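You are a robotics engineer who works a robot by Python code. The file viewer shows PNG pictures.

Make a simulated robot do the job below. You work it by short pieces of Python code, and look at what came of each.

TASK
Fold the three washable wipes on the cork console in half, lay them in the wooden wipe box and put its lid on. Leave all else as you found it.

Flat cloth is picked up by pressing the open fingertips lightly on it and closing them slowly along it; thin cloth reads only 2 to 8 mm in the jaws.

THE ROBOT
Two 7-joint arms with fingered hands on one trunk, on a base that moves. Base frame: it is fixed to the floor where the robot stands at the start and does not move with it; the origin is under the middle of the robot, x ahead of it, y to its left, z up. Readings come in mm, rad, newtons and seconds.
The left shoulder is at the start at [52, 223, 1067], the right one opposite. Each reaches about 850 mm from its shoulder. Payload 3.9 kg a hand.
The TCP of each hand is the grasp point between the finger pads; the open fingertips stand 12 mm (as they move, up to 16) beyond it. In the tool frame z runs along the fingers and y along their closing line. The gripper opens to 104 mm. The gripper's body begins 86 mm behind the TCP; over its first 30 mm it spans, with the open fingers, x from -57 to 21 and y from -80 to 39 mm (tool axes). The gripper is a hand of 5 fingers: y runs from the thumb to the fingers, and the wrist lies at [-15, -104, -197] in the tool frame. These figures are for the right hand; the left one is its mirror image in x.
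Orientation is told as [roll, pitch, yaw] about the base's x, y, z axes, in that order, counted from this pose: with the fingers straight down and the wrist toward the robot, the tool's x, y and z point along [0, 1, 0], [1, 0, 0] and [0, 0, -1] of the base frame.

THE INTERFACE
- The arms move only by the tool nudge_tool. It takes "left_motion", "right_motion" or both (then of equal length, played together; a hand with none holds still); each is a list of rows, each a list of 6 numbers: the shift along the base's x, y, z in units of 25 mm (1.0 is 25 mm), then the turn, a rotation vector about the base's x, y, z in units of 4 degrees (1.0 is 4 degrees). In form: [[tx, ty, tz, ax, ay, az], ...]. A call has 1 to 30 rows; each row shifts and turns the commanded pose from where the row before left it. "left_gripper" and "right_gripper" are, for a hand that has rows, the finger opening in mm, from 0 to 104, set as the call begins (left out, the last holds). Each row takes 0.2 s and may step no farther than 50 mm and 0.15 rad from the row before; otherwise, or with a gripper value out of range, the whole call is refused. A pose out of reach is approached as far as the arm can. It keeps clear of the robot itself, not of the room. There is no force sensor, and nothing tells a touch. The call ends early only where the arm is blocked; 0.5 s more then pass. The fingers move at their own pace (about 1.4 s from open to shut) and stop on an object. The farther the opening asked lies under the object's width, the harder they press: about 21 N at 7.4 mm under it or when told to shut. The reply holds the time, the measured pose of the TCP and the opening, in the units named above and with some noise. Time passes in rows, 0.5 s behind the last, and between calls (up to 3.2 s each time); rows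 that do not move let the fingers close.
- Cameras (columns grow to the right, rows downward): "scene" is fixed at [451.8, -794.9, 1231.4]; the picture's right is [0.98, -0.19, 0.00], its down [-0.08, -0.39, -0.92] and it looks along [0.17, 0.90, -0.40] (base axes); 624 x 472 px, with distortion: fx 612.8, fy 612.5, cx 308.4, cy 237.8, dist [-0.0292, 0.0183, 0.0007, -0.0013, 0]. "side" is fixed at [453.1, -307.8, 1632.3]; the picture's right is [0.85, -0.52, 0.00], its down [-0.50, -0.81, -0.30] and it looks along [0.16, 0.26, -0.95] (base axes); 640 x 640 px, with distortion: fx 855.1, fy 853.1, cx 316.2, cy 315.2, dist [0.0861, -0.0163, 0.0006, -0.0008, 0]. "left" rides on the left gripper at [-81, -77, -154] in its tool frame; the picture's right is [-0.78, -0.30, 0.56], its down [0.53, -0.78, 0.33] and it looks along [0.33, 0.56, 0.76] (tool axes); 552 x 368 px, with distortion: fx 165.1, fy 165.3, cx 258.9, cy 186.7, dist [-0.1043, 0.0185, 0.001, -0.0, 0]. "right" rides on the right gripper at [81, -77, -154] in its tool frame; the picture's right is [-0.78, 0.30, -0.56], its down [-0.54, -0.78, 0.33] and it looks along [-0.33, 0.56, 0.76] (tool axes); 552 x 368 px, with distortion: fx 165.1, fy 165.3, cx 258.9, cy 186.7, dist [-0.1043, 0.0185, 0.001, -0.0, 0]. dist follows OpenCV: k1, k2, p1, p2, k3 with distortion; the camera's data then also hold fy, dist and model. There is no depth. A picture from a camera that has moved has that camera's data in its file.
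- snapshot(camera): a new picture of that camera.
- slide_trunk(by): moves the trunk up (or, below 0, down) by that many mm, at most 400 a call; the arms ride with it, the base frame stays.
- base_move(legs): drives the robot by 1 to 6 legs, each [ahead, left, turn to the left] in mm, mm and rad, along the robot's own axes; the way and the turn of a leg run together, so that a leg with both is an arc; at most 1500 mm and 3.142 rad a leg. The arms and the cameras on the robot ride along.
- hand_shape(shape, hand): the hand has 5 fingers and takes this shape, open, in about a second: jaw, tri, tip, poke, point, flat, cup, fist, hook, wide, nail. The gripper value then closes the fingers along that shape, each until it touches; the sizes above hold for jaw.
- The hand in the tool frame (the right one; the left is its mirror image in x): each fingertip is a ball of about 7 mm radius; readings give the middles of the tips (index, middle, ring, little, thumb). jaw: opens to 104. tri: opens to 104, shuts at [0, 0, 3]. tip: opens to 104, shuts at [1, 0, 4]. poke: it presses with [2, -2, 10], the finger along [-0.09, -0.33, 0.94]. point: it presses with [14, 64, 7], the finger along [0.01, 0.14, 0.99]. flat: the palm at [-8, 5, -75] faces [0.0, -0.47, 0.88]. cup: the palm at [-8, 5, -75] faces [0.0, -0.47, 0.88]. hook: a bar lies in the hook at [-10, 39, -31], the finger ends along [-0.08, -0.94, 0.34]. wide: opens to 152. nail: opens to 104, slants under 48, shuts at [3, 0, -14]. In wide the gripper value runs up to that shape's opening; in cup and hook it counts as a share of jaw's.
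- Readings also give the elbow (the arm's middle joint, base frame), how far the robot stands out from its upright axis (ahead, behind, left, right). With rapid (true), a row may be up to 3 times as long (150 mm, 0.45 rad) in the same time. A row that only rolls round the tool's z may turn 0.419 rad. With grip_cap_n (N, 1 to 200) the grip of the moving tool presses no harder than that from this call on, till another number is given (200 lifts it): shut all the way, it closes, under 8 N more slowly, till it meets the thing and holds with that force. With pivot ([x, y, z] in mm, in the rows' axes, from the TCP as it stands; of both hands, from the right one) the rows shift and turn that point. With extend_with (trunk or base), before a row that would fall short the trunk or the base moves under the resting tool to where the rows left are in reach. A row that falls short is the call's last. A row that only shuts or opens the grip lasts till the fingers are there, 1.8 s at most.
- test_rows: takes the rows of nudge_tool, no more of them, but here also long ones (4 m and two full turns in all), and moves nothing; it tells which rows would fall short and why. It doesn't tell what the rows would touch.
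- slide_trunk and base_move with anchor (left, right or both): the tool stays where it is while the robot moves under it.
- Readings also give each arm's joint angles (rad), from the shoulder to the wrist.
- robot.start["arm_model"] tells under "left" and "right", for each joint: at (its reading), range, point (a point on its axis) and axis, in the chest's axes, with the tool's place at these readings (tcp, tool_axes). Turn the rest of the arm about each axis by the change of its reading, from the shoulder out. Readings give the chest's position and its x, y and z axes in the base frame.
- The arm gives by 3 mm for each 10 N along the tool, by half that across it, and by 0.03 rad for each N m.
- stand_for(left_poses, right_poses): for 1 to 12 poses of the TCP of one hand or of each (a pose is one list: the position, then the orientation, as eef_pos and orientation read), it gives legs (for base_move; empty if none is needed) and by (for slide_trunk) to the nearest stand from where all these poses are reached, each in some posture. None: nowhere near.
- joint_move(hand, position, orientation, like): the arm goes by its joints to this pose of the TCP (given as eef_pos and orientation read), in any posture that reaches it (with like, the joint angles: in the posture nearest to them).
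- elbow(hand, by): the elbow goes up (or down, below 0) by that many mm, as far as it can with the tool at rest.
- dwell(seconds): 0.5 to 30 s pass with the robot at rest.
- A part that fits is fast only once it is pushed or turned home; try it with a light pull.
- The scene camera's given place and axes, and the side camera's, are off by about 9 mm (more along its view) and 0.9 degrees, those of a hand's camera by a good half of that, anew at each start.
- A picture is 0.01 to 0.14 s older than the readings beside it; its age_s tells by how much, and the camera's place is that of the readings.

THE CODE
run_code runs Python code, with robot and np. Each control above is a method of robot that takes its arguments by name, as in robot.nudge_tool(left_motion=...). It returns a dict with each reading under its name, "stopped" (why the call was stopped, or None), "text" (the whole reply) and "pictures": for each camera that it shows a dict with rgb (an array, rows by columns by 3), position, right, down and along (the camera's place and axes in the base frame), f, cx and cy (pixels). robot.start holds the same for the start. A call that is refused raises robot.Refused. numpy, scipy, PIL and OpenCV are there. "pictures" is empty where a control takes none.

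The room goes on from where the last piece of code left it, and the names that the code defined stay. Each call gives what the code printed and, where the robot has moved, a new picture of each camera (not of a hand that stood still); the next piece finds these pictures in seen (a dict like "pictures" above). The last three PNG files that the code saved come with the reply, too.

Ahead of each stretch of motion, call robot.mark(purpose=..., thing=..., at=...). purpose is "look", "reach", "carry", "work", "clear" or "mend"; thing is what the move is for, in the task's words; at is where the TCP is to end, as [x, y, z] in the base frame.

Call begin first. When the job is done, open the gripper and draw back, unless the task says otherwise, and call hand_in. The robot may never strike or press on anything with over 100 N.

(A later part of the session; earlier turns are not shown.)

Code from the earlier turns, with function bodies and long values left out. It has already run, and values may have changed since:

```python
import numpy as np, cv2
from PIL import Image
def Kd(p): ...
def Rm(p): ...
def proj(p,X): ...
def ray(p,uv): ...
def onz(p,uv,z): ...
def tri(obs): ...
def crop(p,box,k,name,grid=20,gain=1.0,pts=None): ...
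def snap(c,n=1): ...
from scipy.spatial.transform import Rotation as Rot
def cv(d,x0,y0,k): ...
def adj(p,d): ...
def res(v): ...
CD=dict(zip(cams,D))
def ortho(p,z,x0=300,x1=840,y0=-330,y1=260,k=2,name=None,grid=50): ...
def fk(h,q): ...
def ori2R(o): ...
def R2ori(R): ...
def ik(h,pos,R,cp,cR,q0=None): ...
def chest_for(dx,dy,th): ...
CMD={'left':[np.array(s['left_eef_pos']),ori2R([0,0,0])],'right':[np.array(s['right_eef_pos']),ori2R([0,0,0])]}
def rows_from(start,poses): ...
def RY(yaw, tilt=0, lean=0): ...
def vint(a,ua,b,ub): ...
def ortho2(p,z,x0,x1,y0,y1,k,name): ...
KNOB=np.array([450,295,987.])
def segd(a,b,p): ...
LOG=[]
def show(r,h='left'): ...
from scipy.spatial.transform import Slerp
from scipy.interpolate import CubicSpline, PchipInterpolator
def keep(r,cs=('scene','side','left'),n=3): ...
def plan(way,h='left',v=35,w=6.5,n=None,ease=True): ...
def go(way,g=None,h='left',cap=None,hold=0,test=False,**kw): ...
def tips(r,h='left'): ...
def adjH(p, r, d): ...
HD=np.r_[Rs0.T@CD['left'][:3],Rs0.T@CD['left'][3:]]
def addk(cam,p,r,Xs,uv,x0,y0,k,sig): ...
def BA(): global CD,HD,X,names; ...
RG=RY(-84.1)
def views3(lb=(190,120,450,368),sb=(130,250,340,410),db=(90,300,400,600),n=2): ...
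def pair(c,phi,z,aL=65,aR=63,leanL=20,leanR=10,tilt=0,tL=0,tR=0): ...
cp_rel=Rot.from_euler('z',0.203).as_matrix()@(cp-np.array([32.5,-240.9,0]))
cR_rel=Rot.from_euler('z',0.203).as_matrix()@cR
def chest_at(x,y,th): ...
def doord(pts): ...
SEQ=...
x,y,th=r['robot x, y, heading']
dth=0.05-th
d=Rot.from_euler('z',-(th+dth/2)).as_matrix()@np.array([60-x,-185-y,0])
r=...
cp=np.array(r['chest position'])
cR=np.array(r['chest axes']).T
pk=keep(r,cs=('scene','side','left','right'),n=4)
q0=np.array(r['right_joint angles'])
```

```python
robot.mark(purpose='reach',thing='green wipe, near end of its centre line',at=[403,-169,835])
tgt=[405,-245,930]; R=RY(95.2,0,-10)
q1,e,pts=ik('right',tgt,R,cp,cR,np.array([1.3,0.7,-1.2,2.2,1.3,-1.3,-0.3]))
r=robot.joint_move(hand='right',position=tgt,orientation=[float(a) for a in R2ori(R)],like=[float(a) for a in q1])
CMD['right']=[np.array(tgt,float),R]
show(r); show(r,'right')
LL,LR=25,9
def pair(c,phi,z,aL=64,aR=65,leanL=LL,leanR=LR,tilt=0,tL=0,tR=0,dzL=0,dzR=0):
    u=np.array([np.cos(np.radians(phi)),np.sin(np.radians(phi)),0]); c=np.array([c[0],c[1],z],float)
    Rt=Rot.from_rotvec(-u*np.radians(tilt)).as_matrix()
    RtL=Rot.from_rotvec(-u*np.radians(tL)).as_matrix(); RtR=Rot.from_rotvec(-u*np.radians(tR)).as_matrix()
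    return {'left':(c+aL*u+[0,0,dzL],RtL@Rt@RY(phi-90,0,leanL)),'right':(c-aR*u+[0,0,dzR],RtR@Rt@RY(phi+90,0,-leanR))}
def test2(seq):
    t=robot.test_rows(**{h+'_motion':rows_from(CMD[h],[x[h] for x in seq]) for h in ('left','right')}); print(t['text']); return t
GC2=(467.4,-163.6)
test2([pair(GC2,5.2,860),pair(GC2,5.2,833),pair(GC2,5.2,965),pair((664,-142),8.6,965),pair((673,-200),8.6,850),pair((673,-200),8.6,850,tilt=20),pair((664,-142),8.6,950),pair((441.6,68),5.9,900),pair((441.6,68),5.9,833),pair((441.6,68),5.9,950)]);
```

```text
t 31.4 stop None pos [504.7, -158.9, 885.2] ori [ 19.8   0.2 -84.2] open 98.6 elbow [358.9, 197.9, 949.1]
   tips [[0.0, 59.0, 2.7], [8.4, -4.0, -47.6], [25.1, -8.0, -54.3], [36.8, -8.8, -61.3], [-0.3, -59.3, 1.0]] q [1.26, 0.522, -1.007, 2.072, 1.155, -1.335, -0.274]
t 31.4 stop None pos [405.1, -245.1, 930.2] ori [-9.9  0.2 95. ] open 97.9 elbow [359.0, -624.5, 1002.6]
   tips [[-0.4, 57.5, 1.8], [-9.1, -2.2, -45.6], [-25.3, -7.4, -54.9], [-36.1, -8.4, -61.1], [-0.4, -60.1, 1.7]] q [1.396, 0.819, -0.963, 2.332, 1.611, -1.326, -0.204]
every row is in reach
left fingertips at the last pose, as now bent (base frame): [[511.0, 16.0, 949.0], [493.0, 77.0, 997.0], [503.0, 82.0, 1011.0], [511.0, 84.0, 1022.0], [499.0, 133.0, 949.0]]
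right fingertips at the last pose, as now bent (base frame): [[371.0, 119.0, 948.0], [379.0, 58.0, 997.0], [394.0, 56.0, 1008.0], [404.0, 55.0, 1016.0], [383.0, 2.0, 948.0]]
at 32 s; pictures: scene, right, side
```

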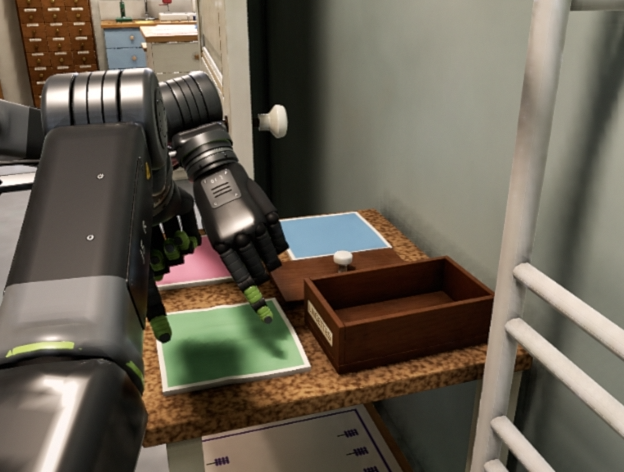

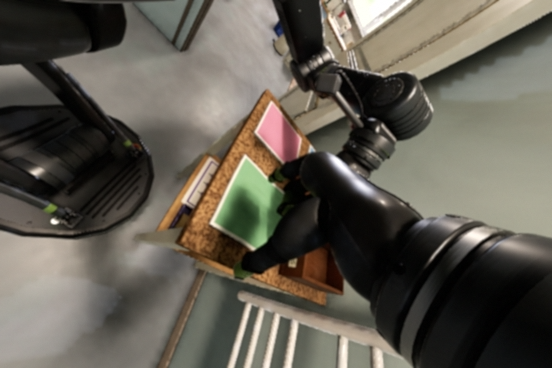

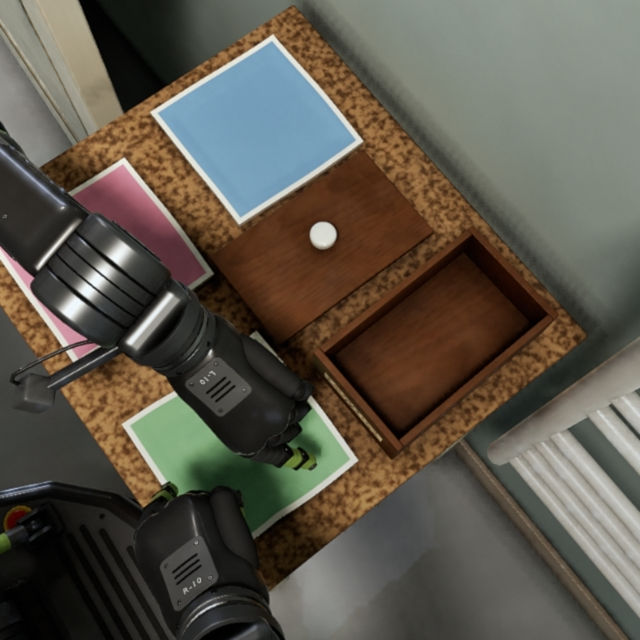

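```python
HH=('left','right')
def plan2(way,v=35,w=6.5,n=None,ease=True):
    W=[{h:tuple(CMD[h]) for h in HH}]+list(way)
    d=[max([1e-3]+[x for h in HH for x in (np.linalg.norm(np.array(W[i+1][h][0])-W[i][h][0])/v,np.degrees(Rot.from_matrix(W[i+1][h][1]@W[i][h][1].T).magnitude())/w)]) for i in range(len(way))]
    u=np.r_[0,np.cumsum(d)]
    if n is None: n=int(np.ceil(u[-1]*(1.3 if ease else 1)))
    n=max(n,1); t=np.arange(1,n+1)/n
    if ease: t=0.5*t+0.5*(3*t**2-2*t**3)
    uu=np.clip(t*u[-1],0,u[-1]); out={}
    for h in HH:
        P=np.array([x[h][0] for x in W],float)
        pp=PchipInterpolator(u,P)(uu) if len(P)>2 else P[0]+(P[1]-P[0])*uu[:,None]/u[-1]
        out[h]=list(zip(pp,Slerp(u,Rot.from_matrix(np.array([x[h][1] for x in W])))(uu).as_matrix()))
    return out
def go2(way,g=None,cap=None,hold=0,test=False,quiet=False,**kw):
    ps=plan2(way,**kw) if way else {h:[] for h in HH}
    a={}
    for h in HH:
        lastp=ps[h][-1] if ps[h] else tuple(CMD[h]); ps[h]=ps[h]+[lastp]*hold
        a[h+'_motion']=rows_from(CMD[h],ps[h])
    if test:
        t=robot.test_rows(**a); print(len(a['left_motion']),t['text'].split('\n')[0]); return 'every row is in reach' in t['text']
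    if g is not None:
        gl,gr=(g,g) if np.isscalar(g) else g
        if gl is not None: a['left_gripper']=gl
        if gr is not None: a['right_gripper']=gr
    if cap is not None: a['grip_cap_n']=cap
    r=robot.nudge_tool(**a); LOG.append(r)
    print('t',r['time'],'stop',r['stopped'],'rows',len(a['left_motion']))
    for h in HH:
        CMD[h]=[np.array(ps[h][-1][0]),ps[h][-1][1]]
        T=tips(r,h)
        print(' ',h[0],r[h+'_eef_pos'],'err',(np.array(r[h+'_eef_pos'])-CMD[h][0]).round(1),np.degrees(Rot.from_matrix(ori2R(r[h+'_orientation'])@CMD[h][1].T).as_rotvec()).round(1),'open',r[h+'_opening'],'elbow',np.round(r[h+'_elbow']))
        if not quiet: print('      index',r[h+'_fingertips'][0],T[0].round(1),'thumb',r[h+'_fingertips'][4],T[4].round(1))
    return r
def views4(sb=(110,230,360,420),db=(80,300,400,640),lb=(150,80,470,368),rb=(110,60,400,340),n=2):
    p={c:snap(c,n) for c in ('left','right','scene','side')}
    a=crop(p['left'],lb,3,'a.png',gain=1.3); b=crop(p['right'],rb,3,'a.png',gain=1.3)
    H=max(a.shape[0],b.shape[0]); pad=lambda i:np.pad(i,((0,H-i.shape[0]),(0,0),(0,0)))
    Image.fromarray(np.hstack([pad(a),pad(b)])).save('a.png')
    crop(p['scene'],sb,5,'b.png',gain=1.3); crop(p['side'],db,3,'c.png',gain=1.3)
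    return p
robot.mark(purpose='reach',thing='green wipe, both ends of its centre line',at=[531,-158,835])
w1=pair(GC2,5.2,875); w1['right']=(w1['right'][0]+[0,-12,8],w1['right'][1]); w1['left']=(w1['left'][0]+[-12,0,-3],w1['left'][1])
r=go2([w1,pair(GC2,5.2,842)],g=32,v=18)
p=views4()
```

```text
t 34.1 stop None rows 9
  l [531.6, -159.3, 841.8] err [ 0.5 -1.5 -0.2] [ 0.1  0.3 -0.2] open 33.4 elbow [344. 206. 925.]
      index [-0.7, 23.1, 4.0] [ 534.6 -182.2  837.8] thumb [0.8, -23.5, 3.3] [ 531.7 -135.7  839.2]
  r [400.9, -170.3, 841.1] err [-1.8 -0.8 -0.9] [-0.2 -0.  -0.2] open 31.0 elbow [ 387. -562.  948.]
      index [0.2, 21.4, 3.8] [ 399.4 -149.   837.3] thumb [-0.5, -24.1, 3.3] [ 404.  -194.2  838. ]
at 34 s; pictures: scene, right, left, side, a.png, b.png, c.png
```

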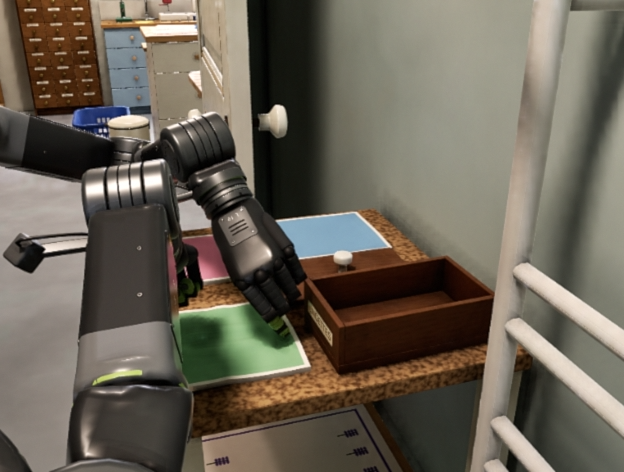

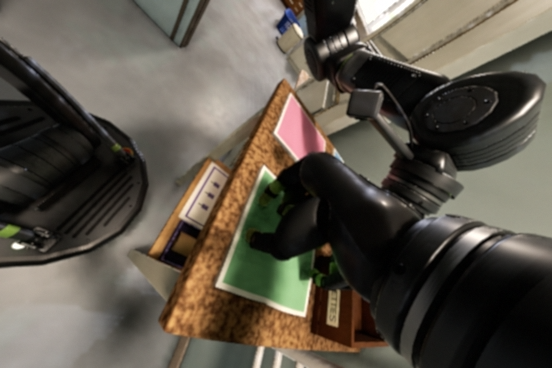

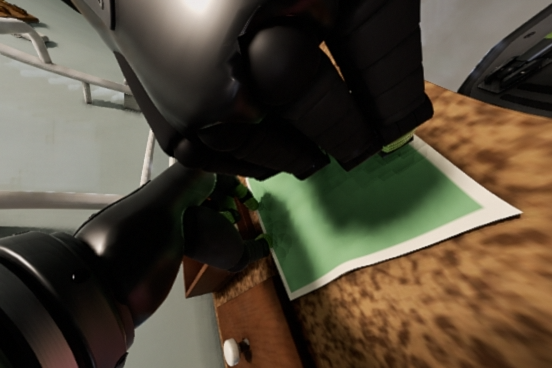

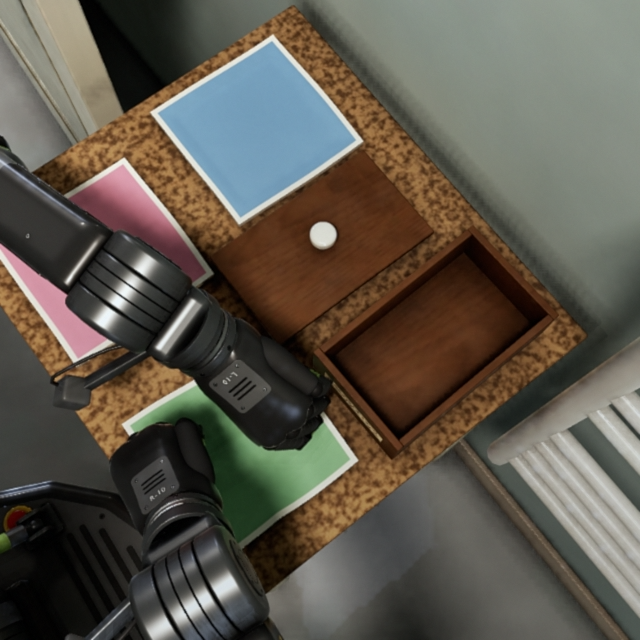

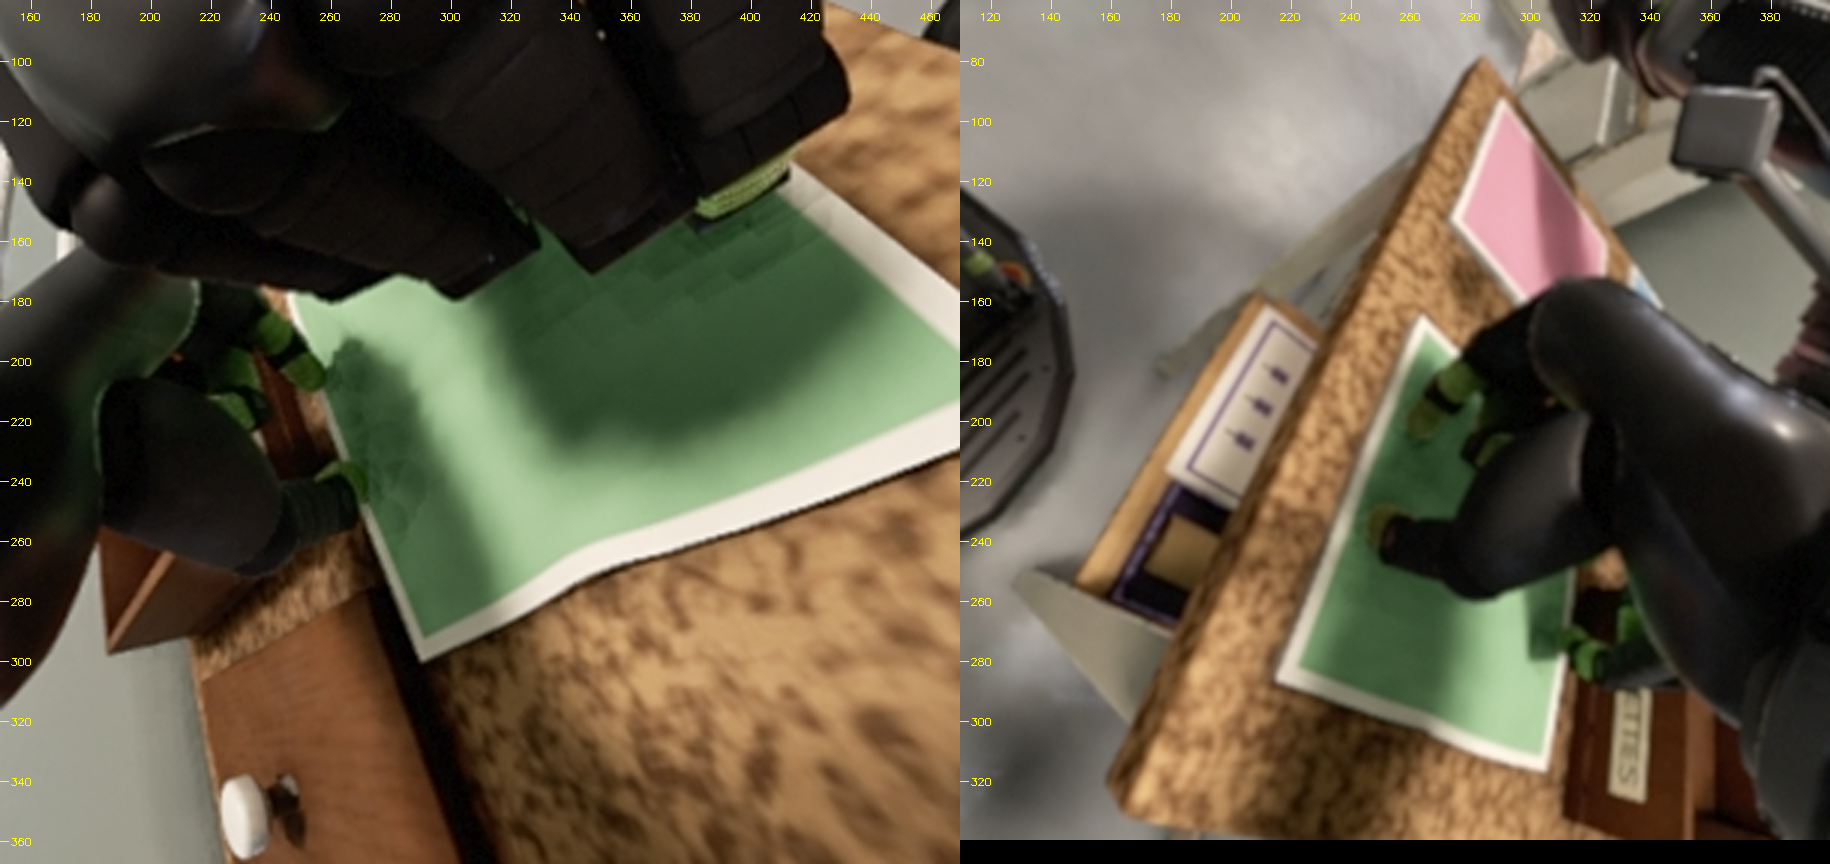

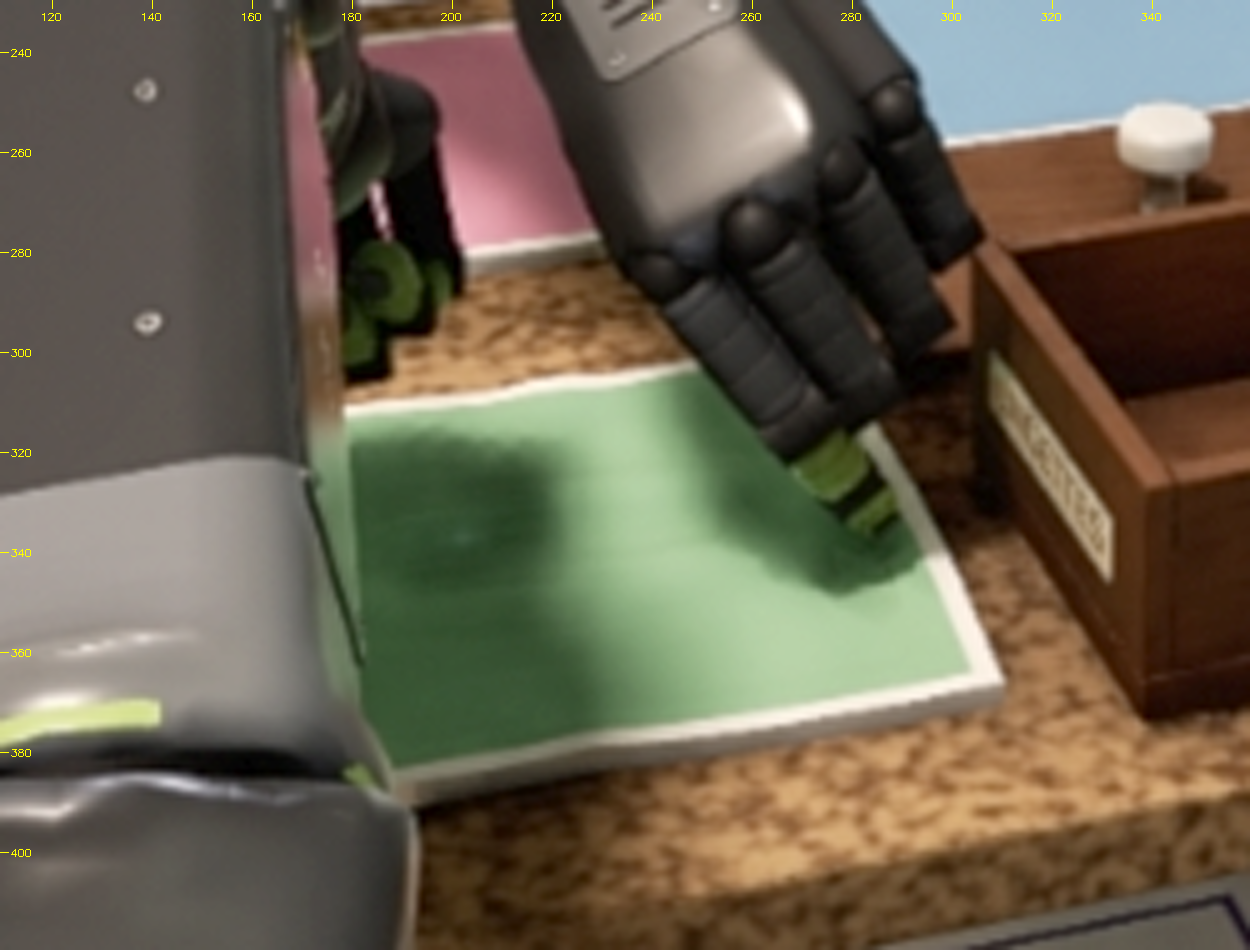

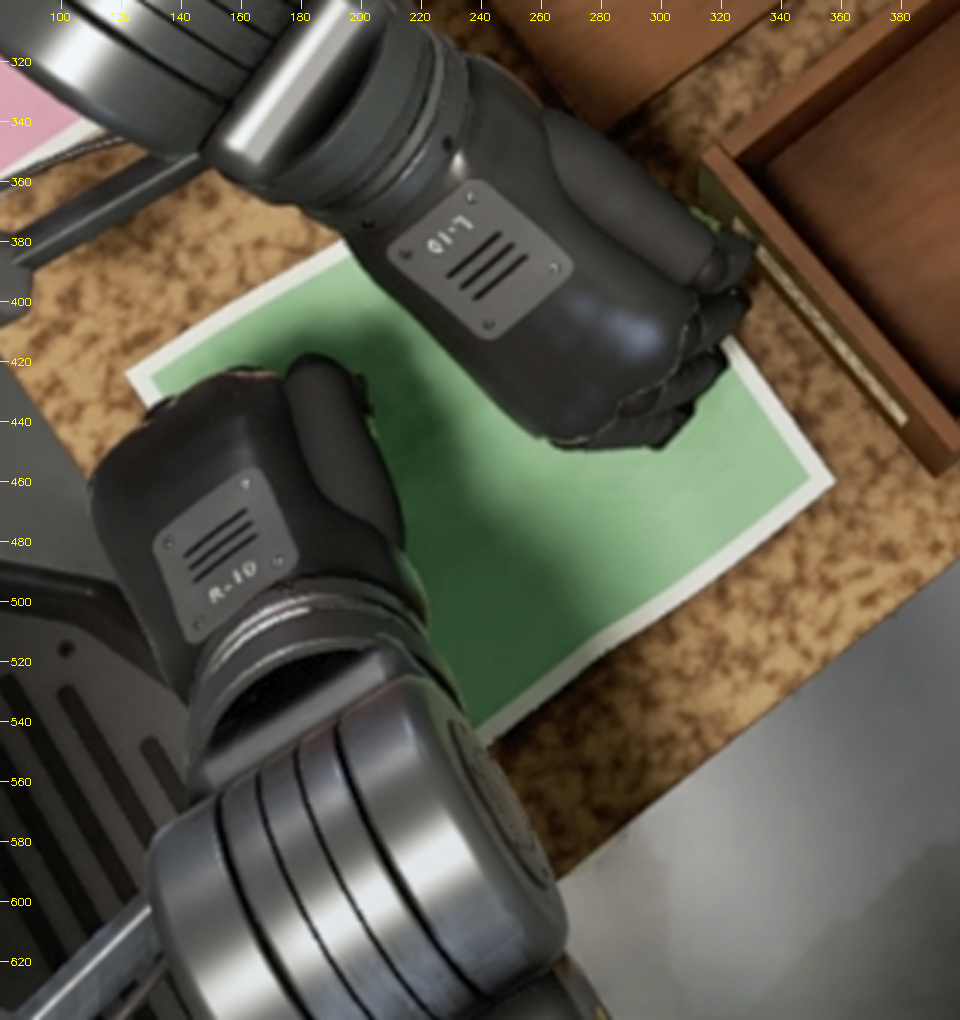

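```python
w=pair(GC2,5.2,833.3,dzR=0.5); w['left']=(w['left'][0]+[0,1,0],w['left'][1]); w['right']=(w['right'][0]+[0.5,1.2,0],w['right'][1])
r=go2([w],n=3)
```

```text
t 35.1 stop None rows 3
  l [530.3, -155.7, 833.9] err [-0.8  1.1  0.6] [ 0.   0.1 -0.1] open 32.7 elbow [340. 206. 922.]
      index [0.0, 22.9, 3.4] [ 533.8 -178.4  830.8] thumb [0.1, -24.5, 2.4] [ 529.2 -131.2  831.8]
  r [402.5, -167.1, 833.5] err [-0.7  1.2 -0.3] [-0.1 -0.  -0.2] open 31.5 elbow [ 385. -558.  948.]
      index [0.8, 22.2, 4.4] [ 400.5 -145.   829. ] thumb [-0.5, -24.1, 3.3] [ 405.6 -191.   830.3]
at 35 s; pictures: scene, right, left, side
```

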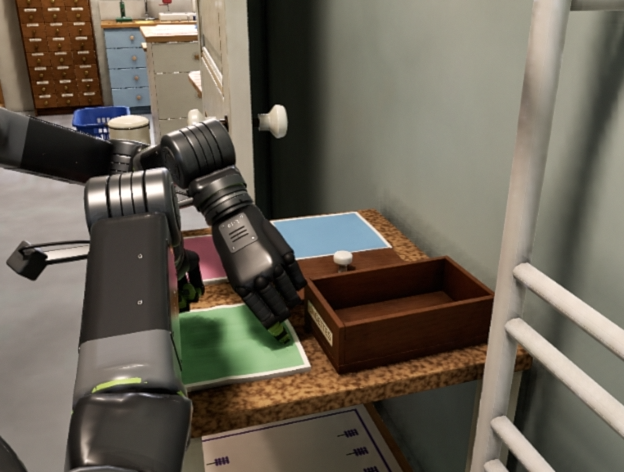

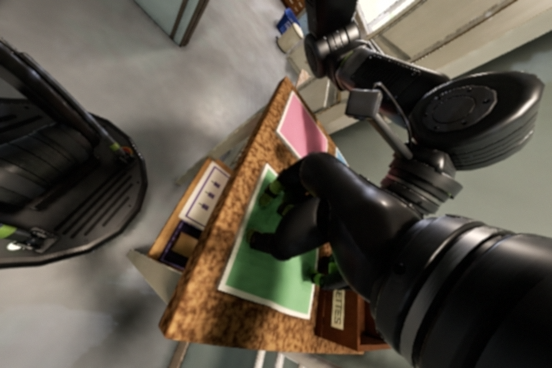

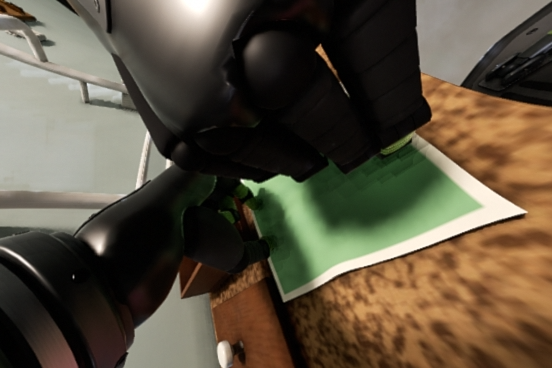

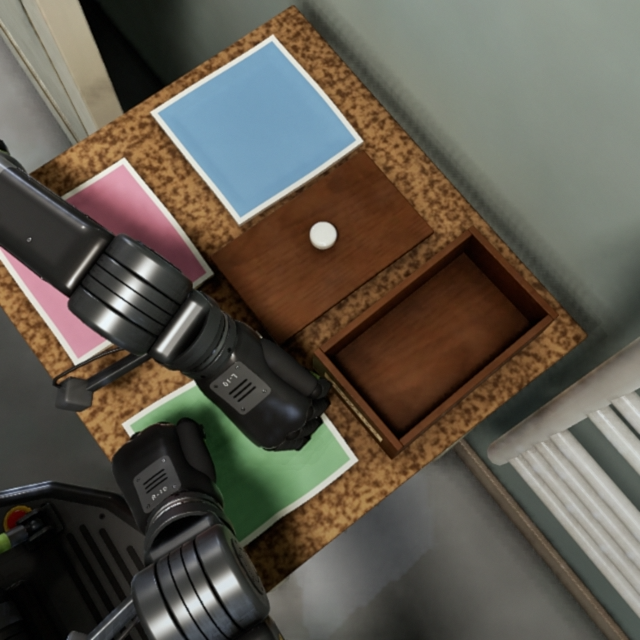

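```python
w=pair(GC2,5.2,831.6,dzR=0.5); w['left']=(w['left'][0]+[0,-0.5,0],w['left'][1]); w['right']=(w['right'][0]+[0.5,-0.5,0],w['right'][1])
r=go2([w],n=1)
p=views4()
```

```text
t 35.8 stop None rows 1
  l [531.1, -157.7, 834.2] err [-0.   0.6  2.6] [ 0.   0.1 -0.1] open 30.9 elbow [339. 200. 923.]
      index [0.0, 22.9, 3.4] [ 534.6 -180.4  831.1] thumb [0.1, -24.5, 2.4] [ 530.  -133.2  832.1]
  r [402.9, -167.3, 834.8] err [-0.3  2.7  2.7] [ 0.  -0.2 -0.1] open 33.1 elbow [ 382. -564.  946.]
      index [0.0, 22.9, 3.6] [ 401.5 -144.4  831.2] thumb [0.5, -23.3, 3.2] [ 405.  -190.5  831.6]
at 36 s; pictures: scene, side, a.png, b.png, c.png
```

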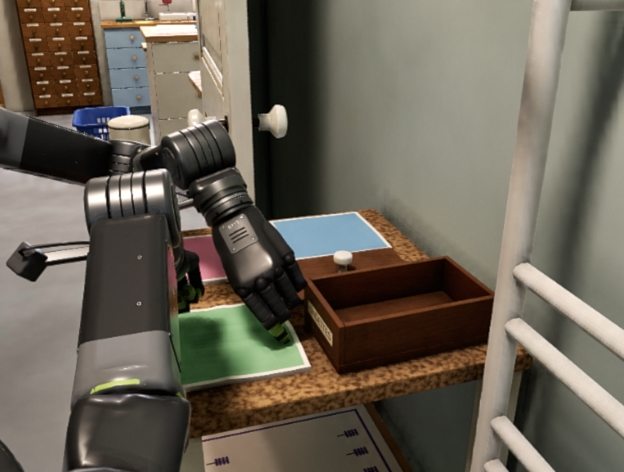

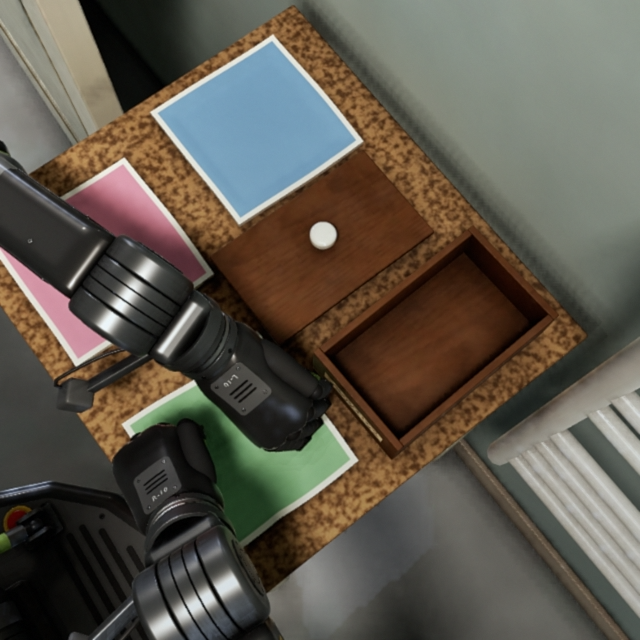

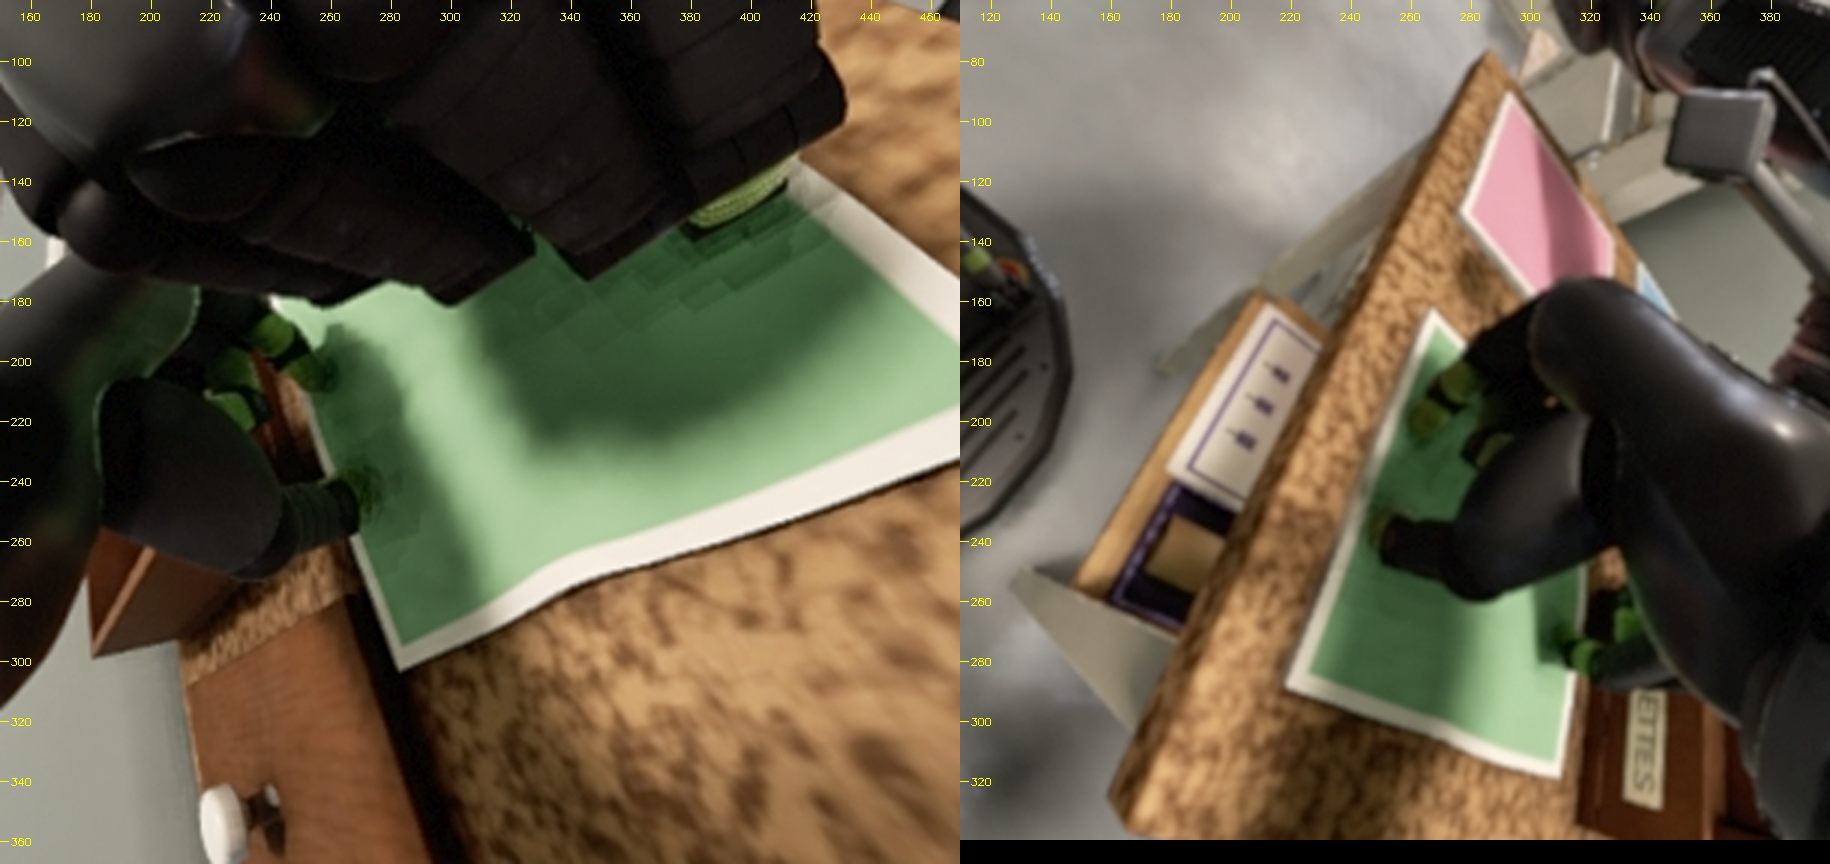

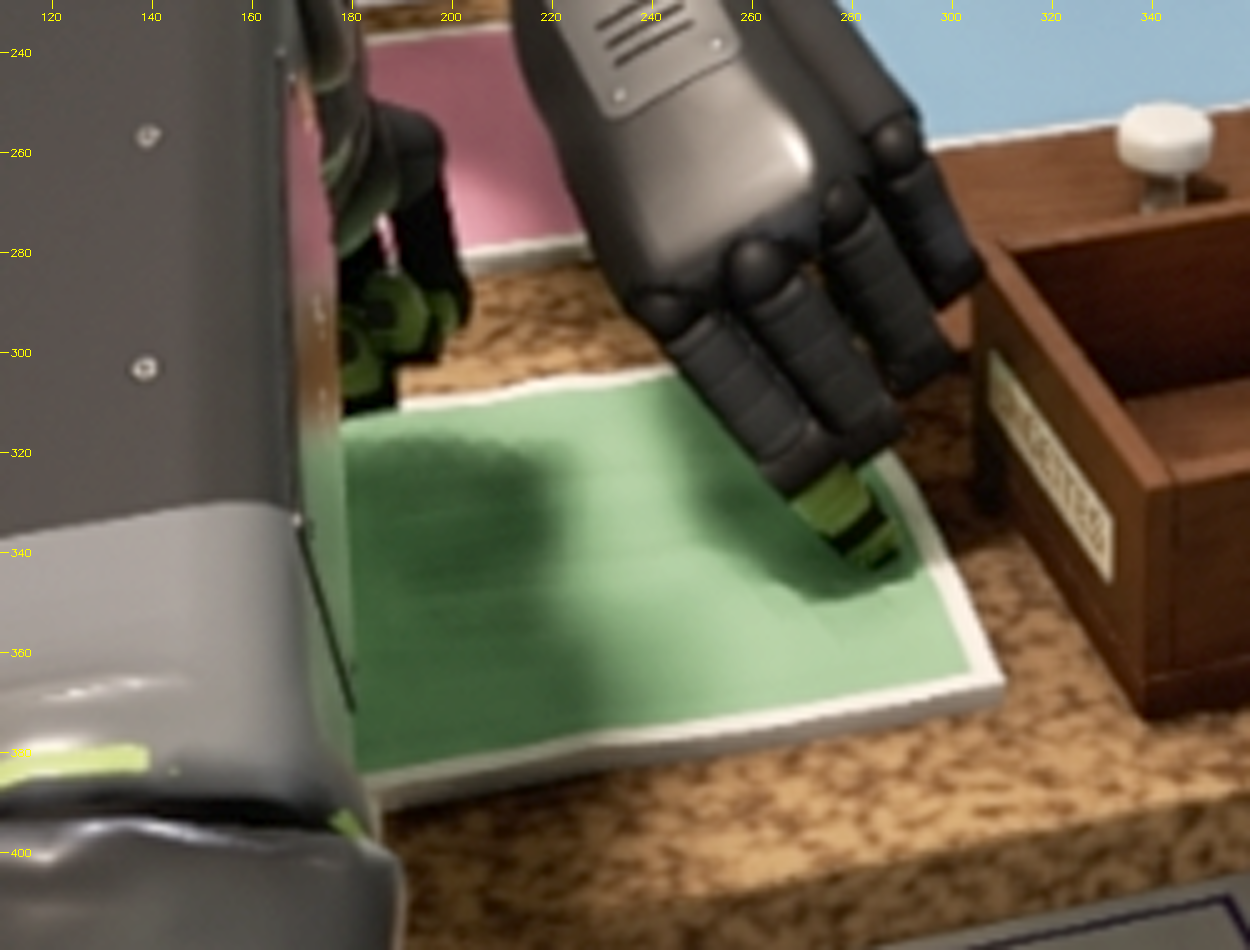

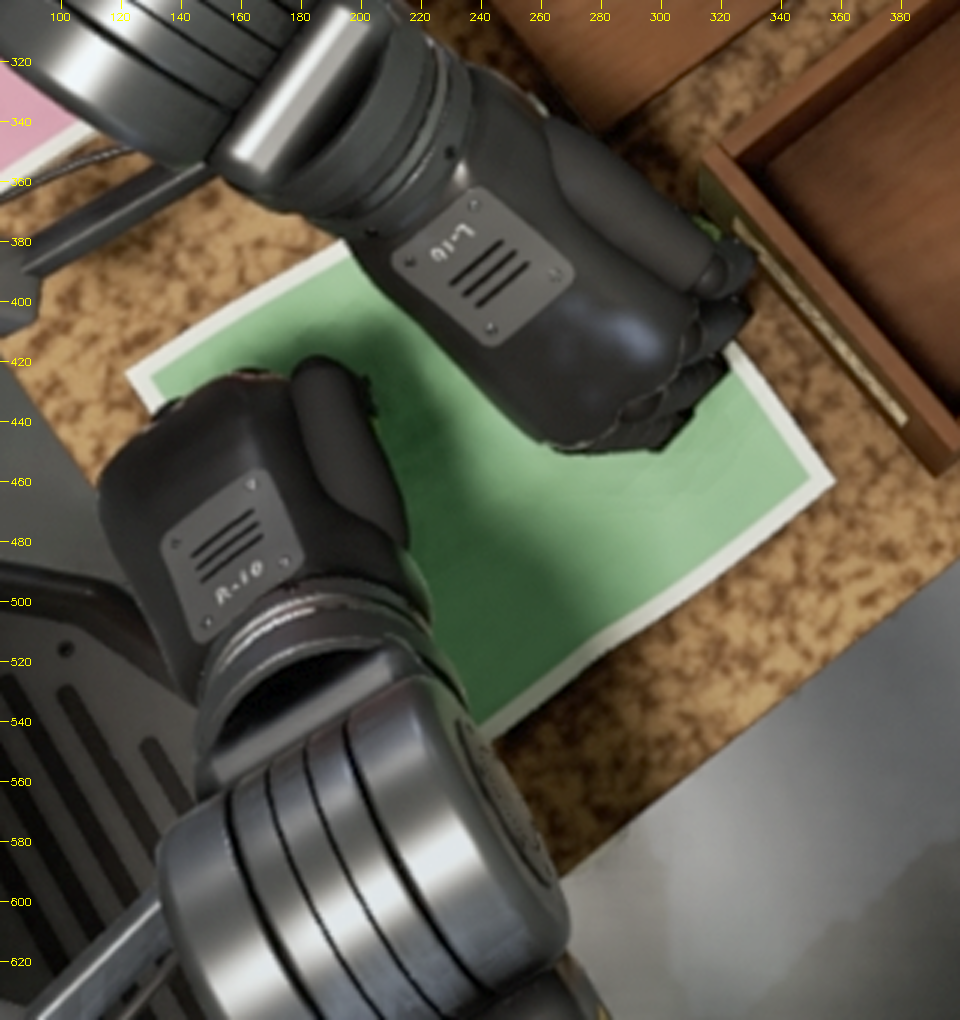

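```python
robot.mark(purpose='work',thing='fold the green wipe in half',at=[531,-158,960])
r=go2([],g=0,cap=7.5,hold=5)
p=views4()
```

```text
t 37.4 stop None rows 5
  l [531.1, -158.5, 833.4] err [-0.  -0.2  1.8] [-0.1  0.  -0.1] open 0.0 elbow [339. 200. 923.]
      index [-0.7, 8.4, 5.4] [ 533.5 -166.7  828.2] thumb [1.2, -9.7, 3.9] [ 533.  -148.6  830.4]
  r [404.8, -167.9, 835.4] err [1.6 2.1 3.3] [-0.  -0.3 -0.3] open 0.0 elbow [ 383. -564.  945.]
      index [0.5, 8.4, 5.5] [ 404.5 -159.5  829.9] thumb [-0.1, -9.5, 3.7] [ 406.3 -177.3  831.8]
at 38 s; pictures: scene, right, left, side, a.png, b.png, c.png
```

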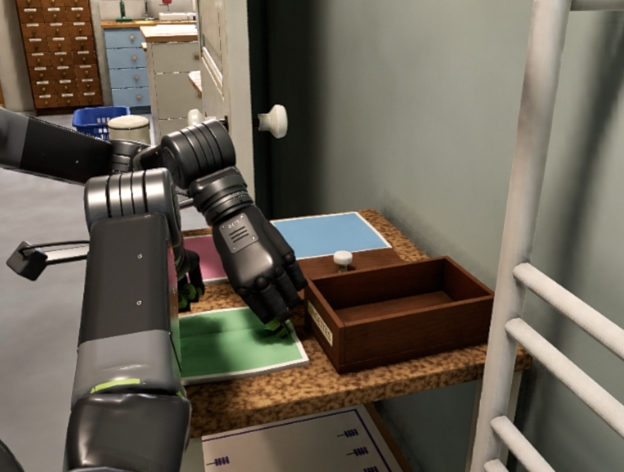

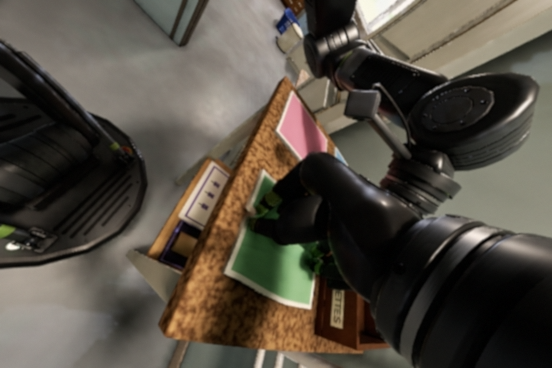

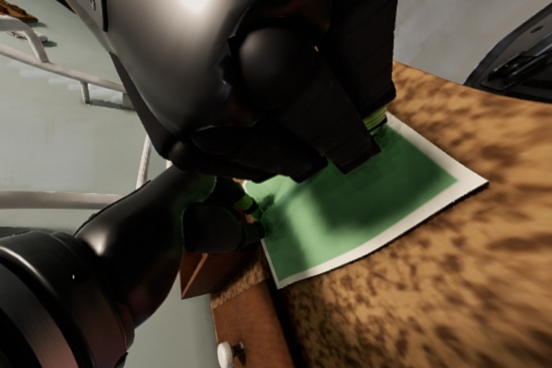

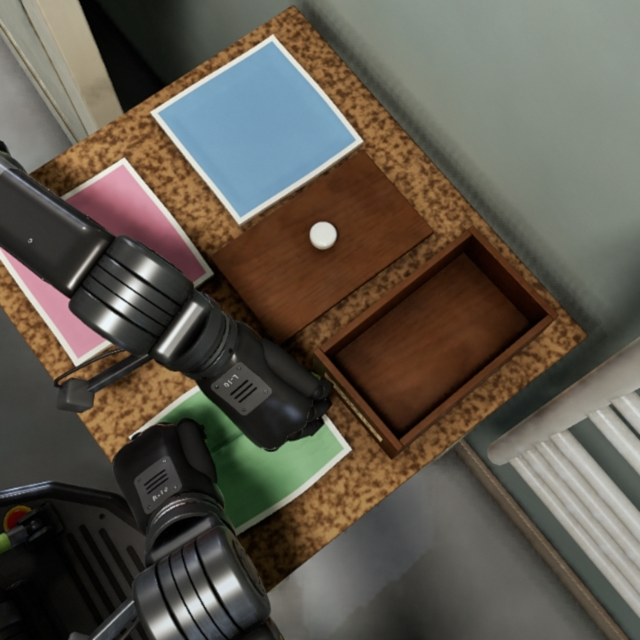

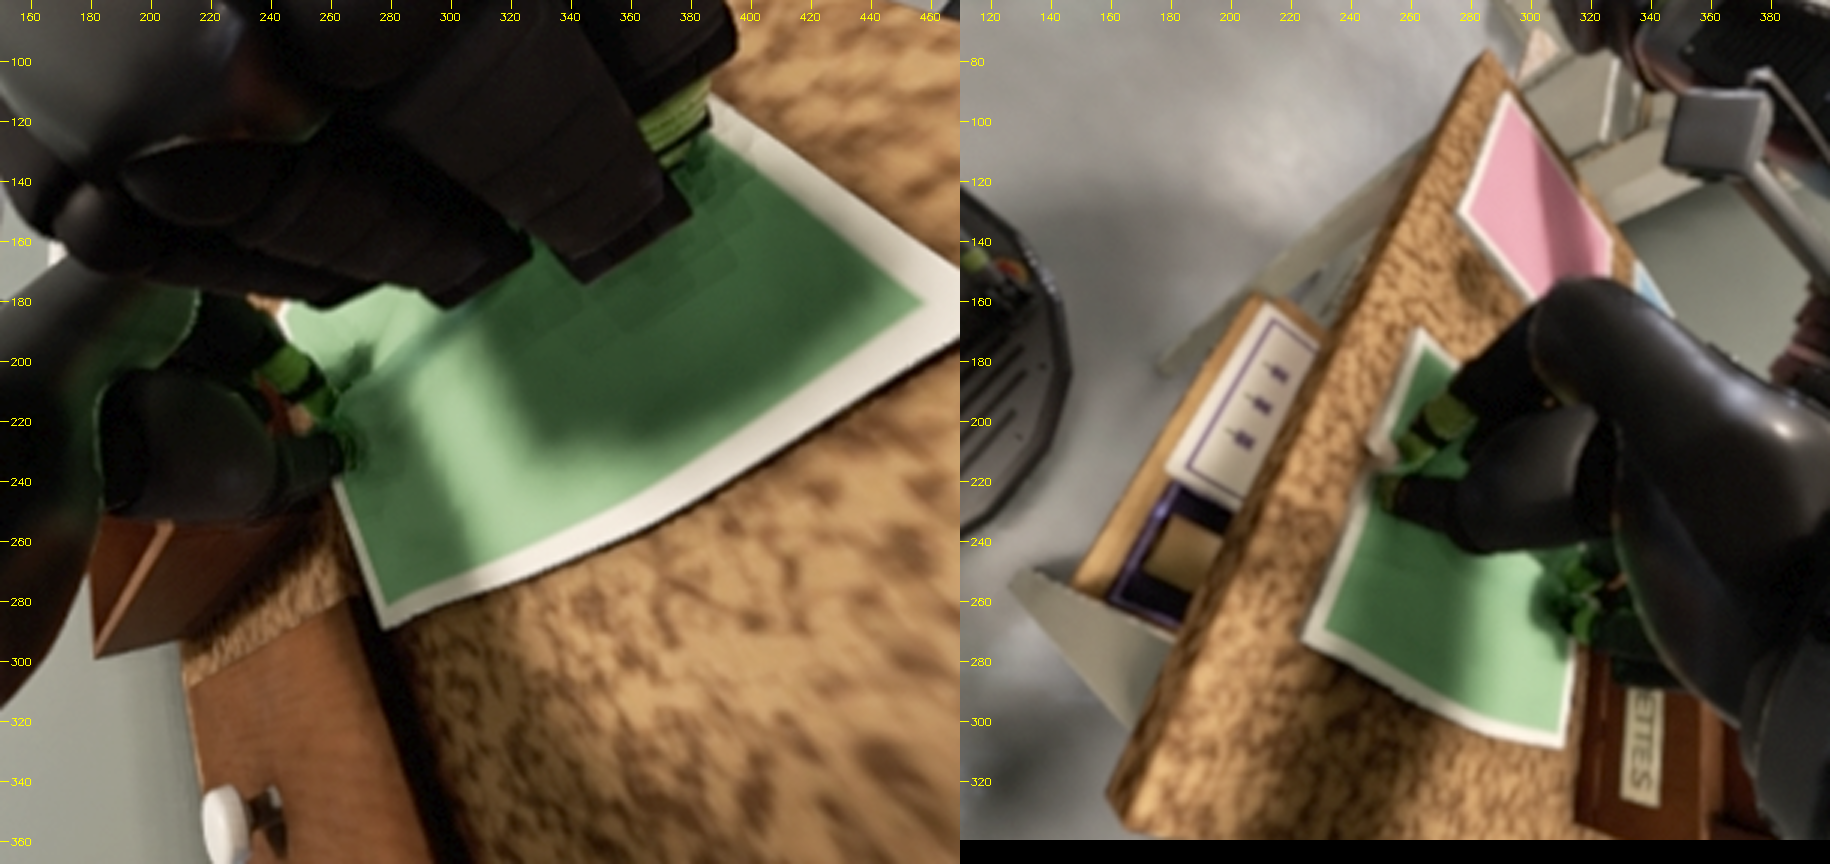

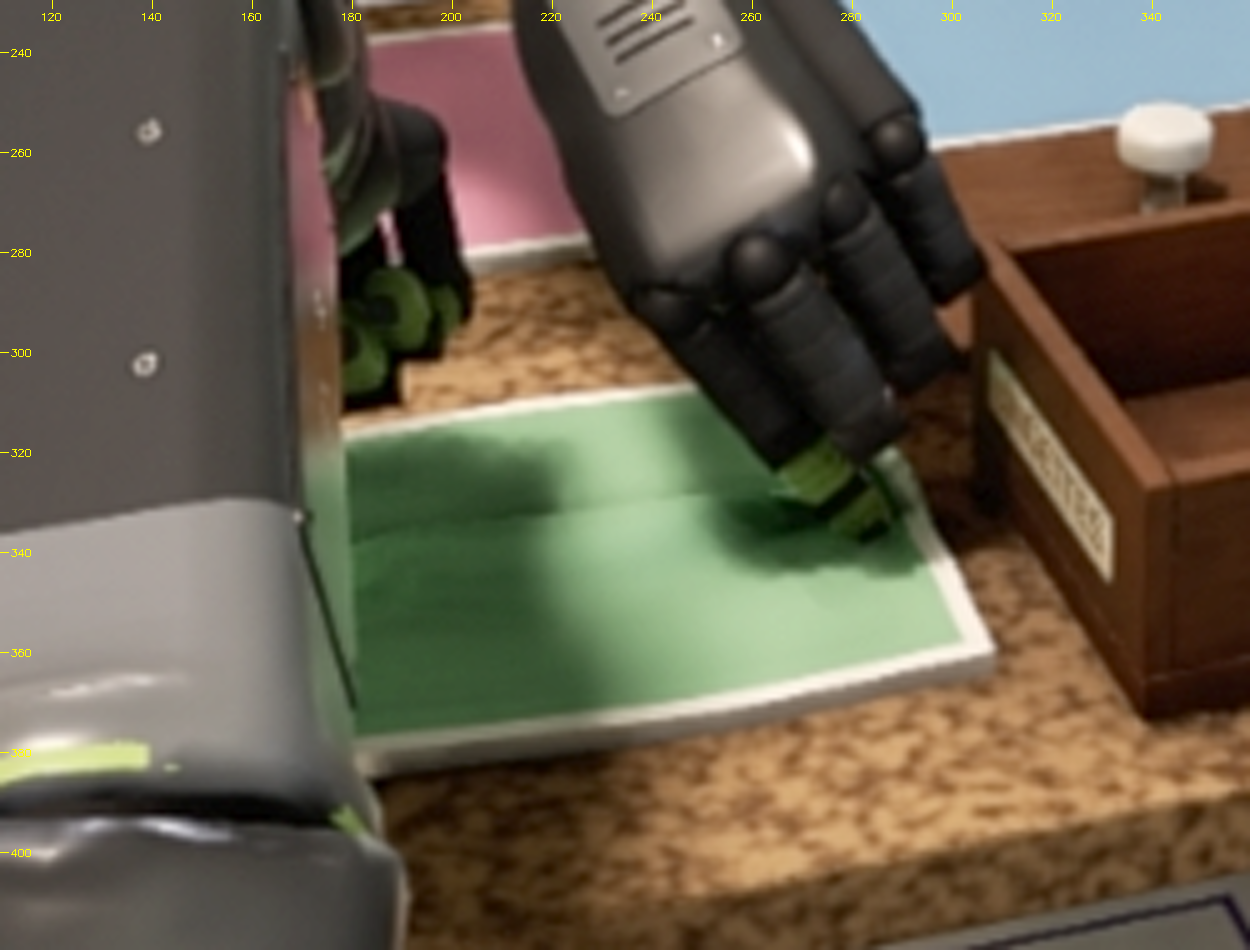

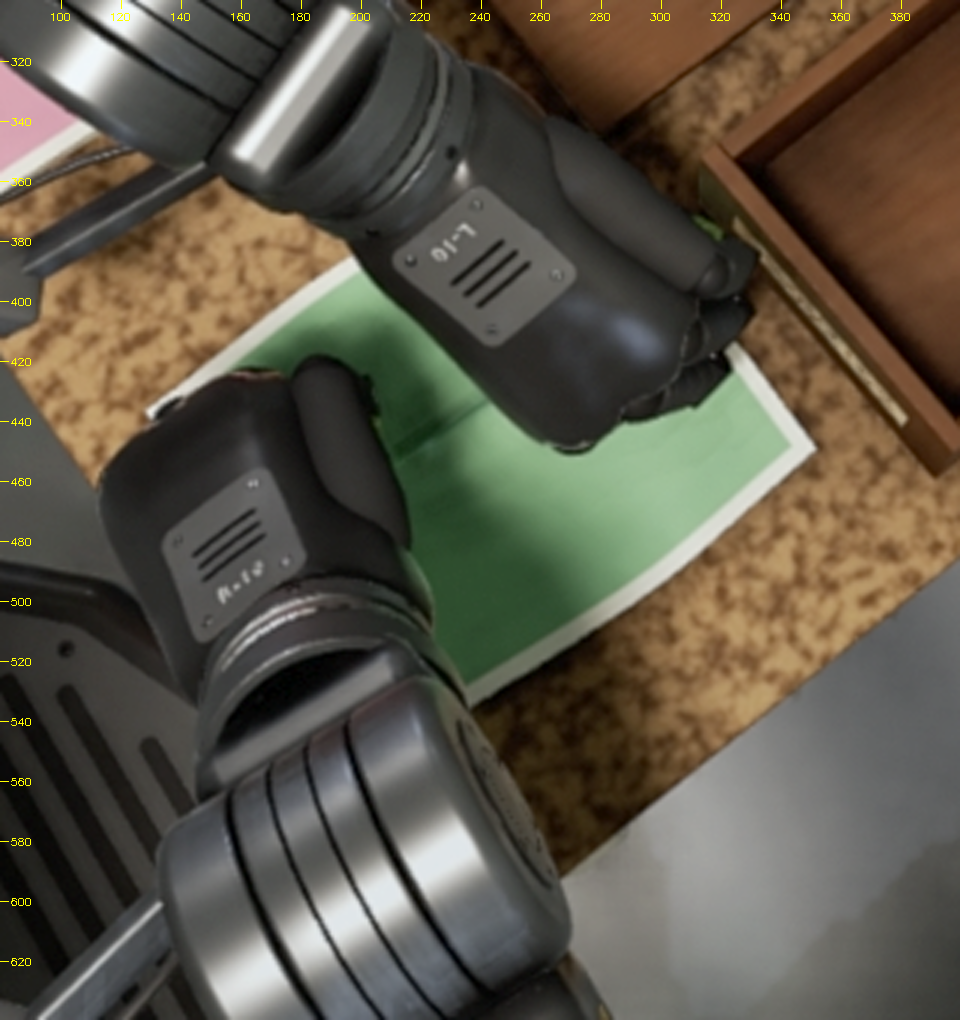

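```python
r=go2([pair(GC2,5.2,872,aL=64.5,aR=65.5)],v=9)
p=views4()
```

```text
t 39.3 stop None rows 6
  l [531.8, -157.3, 871.8] err [ 0.2  0.5 -0.2] [ 0.1  0.3 -0.2] open 0.0 elbow [351. 199. 941.]
      index [-2.8, 5.6, 4.6] [ 531.7 -162.9  866.4] thumb [-0.7, -8.9, 3.9] [ 532.  -148.3  868. ]
  r [402.0, -168.4, 872.1] err [-0.2  1.1  0.1] [-0.1 -0.2 -0.1] open 0.0 elbow [ 393. -557.  967.]
      index [1.9, 6.5, 4.6] [ 400.3 -162.   867.2] thumb [0.3, -8.5, 4.0] [ 403.1 -176.8  868.1]
at 39 s; pictures: scene, right, left, side, a.png, b.png, c.png
```

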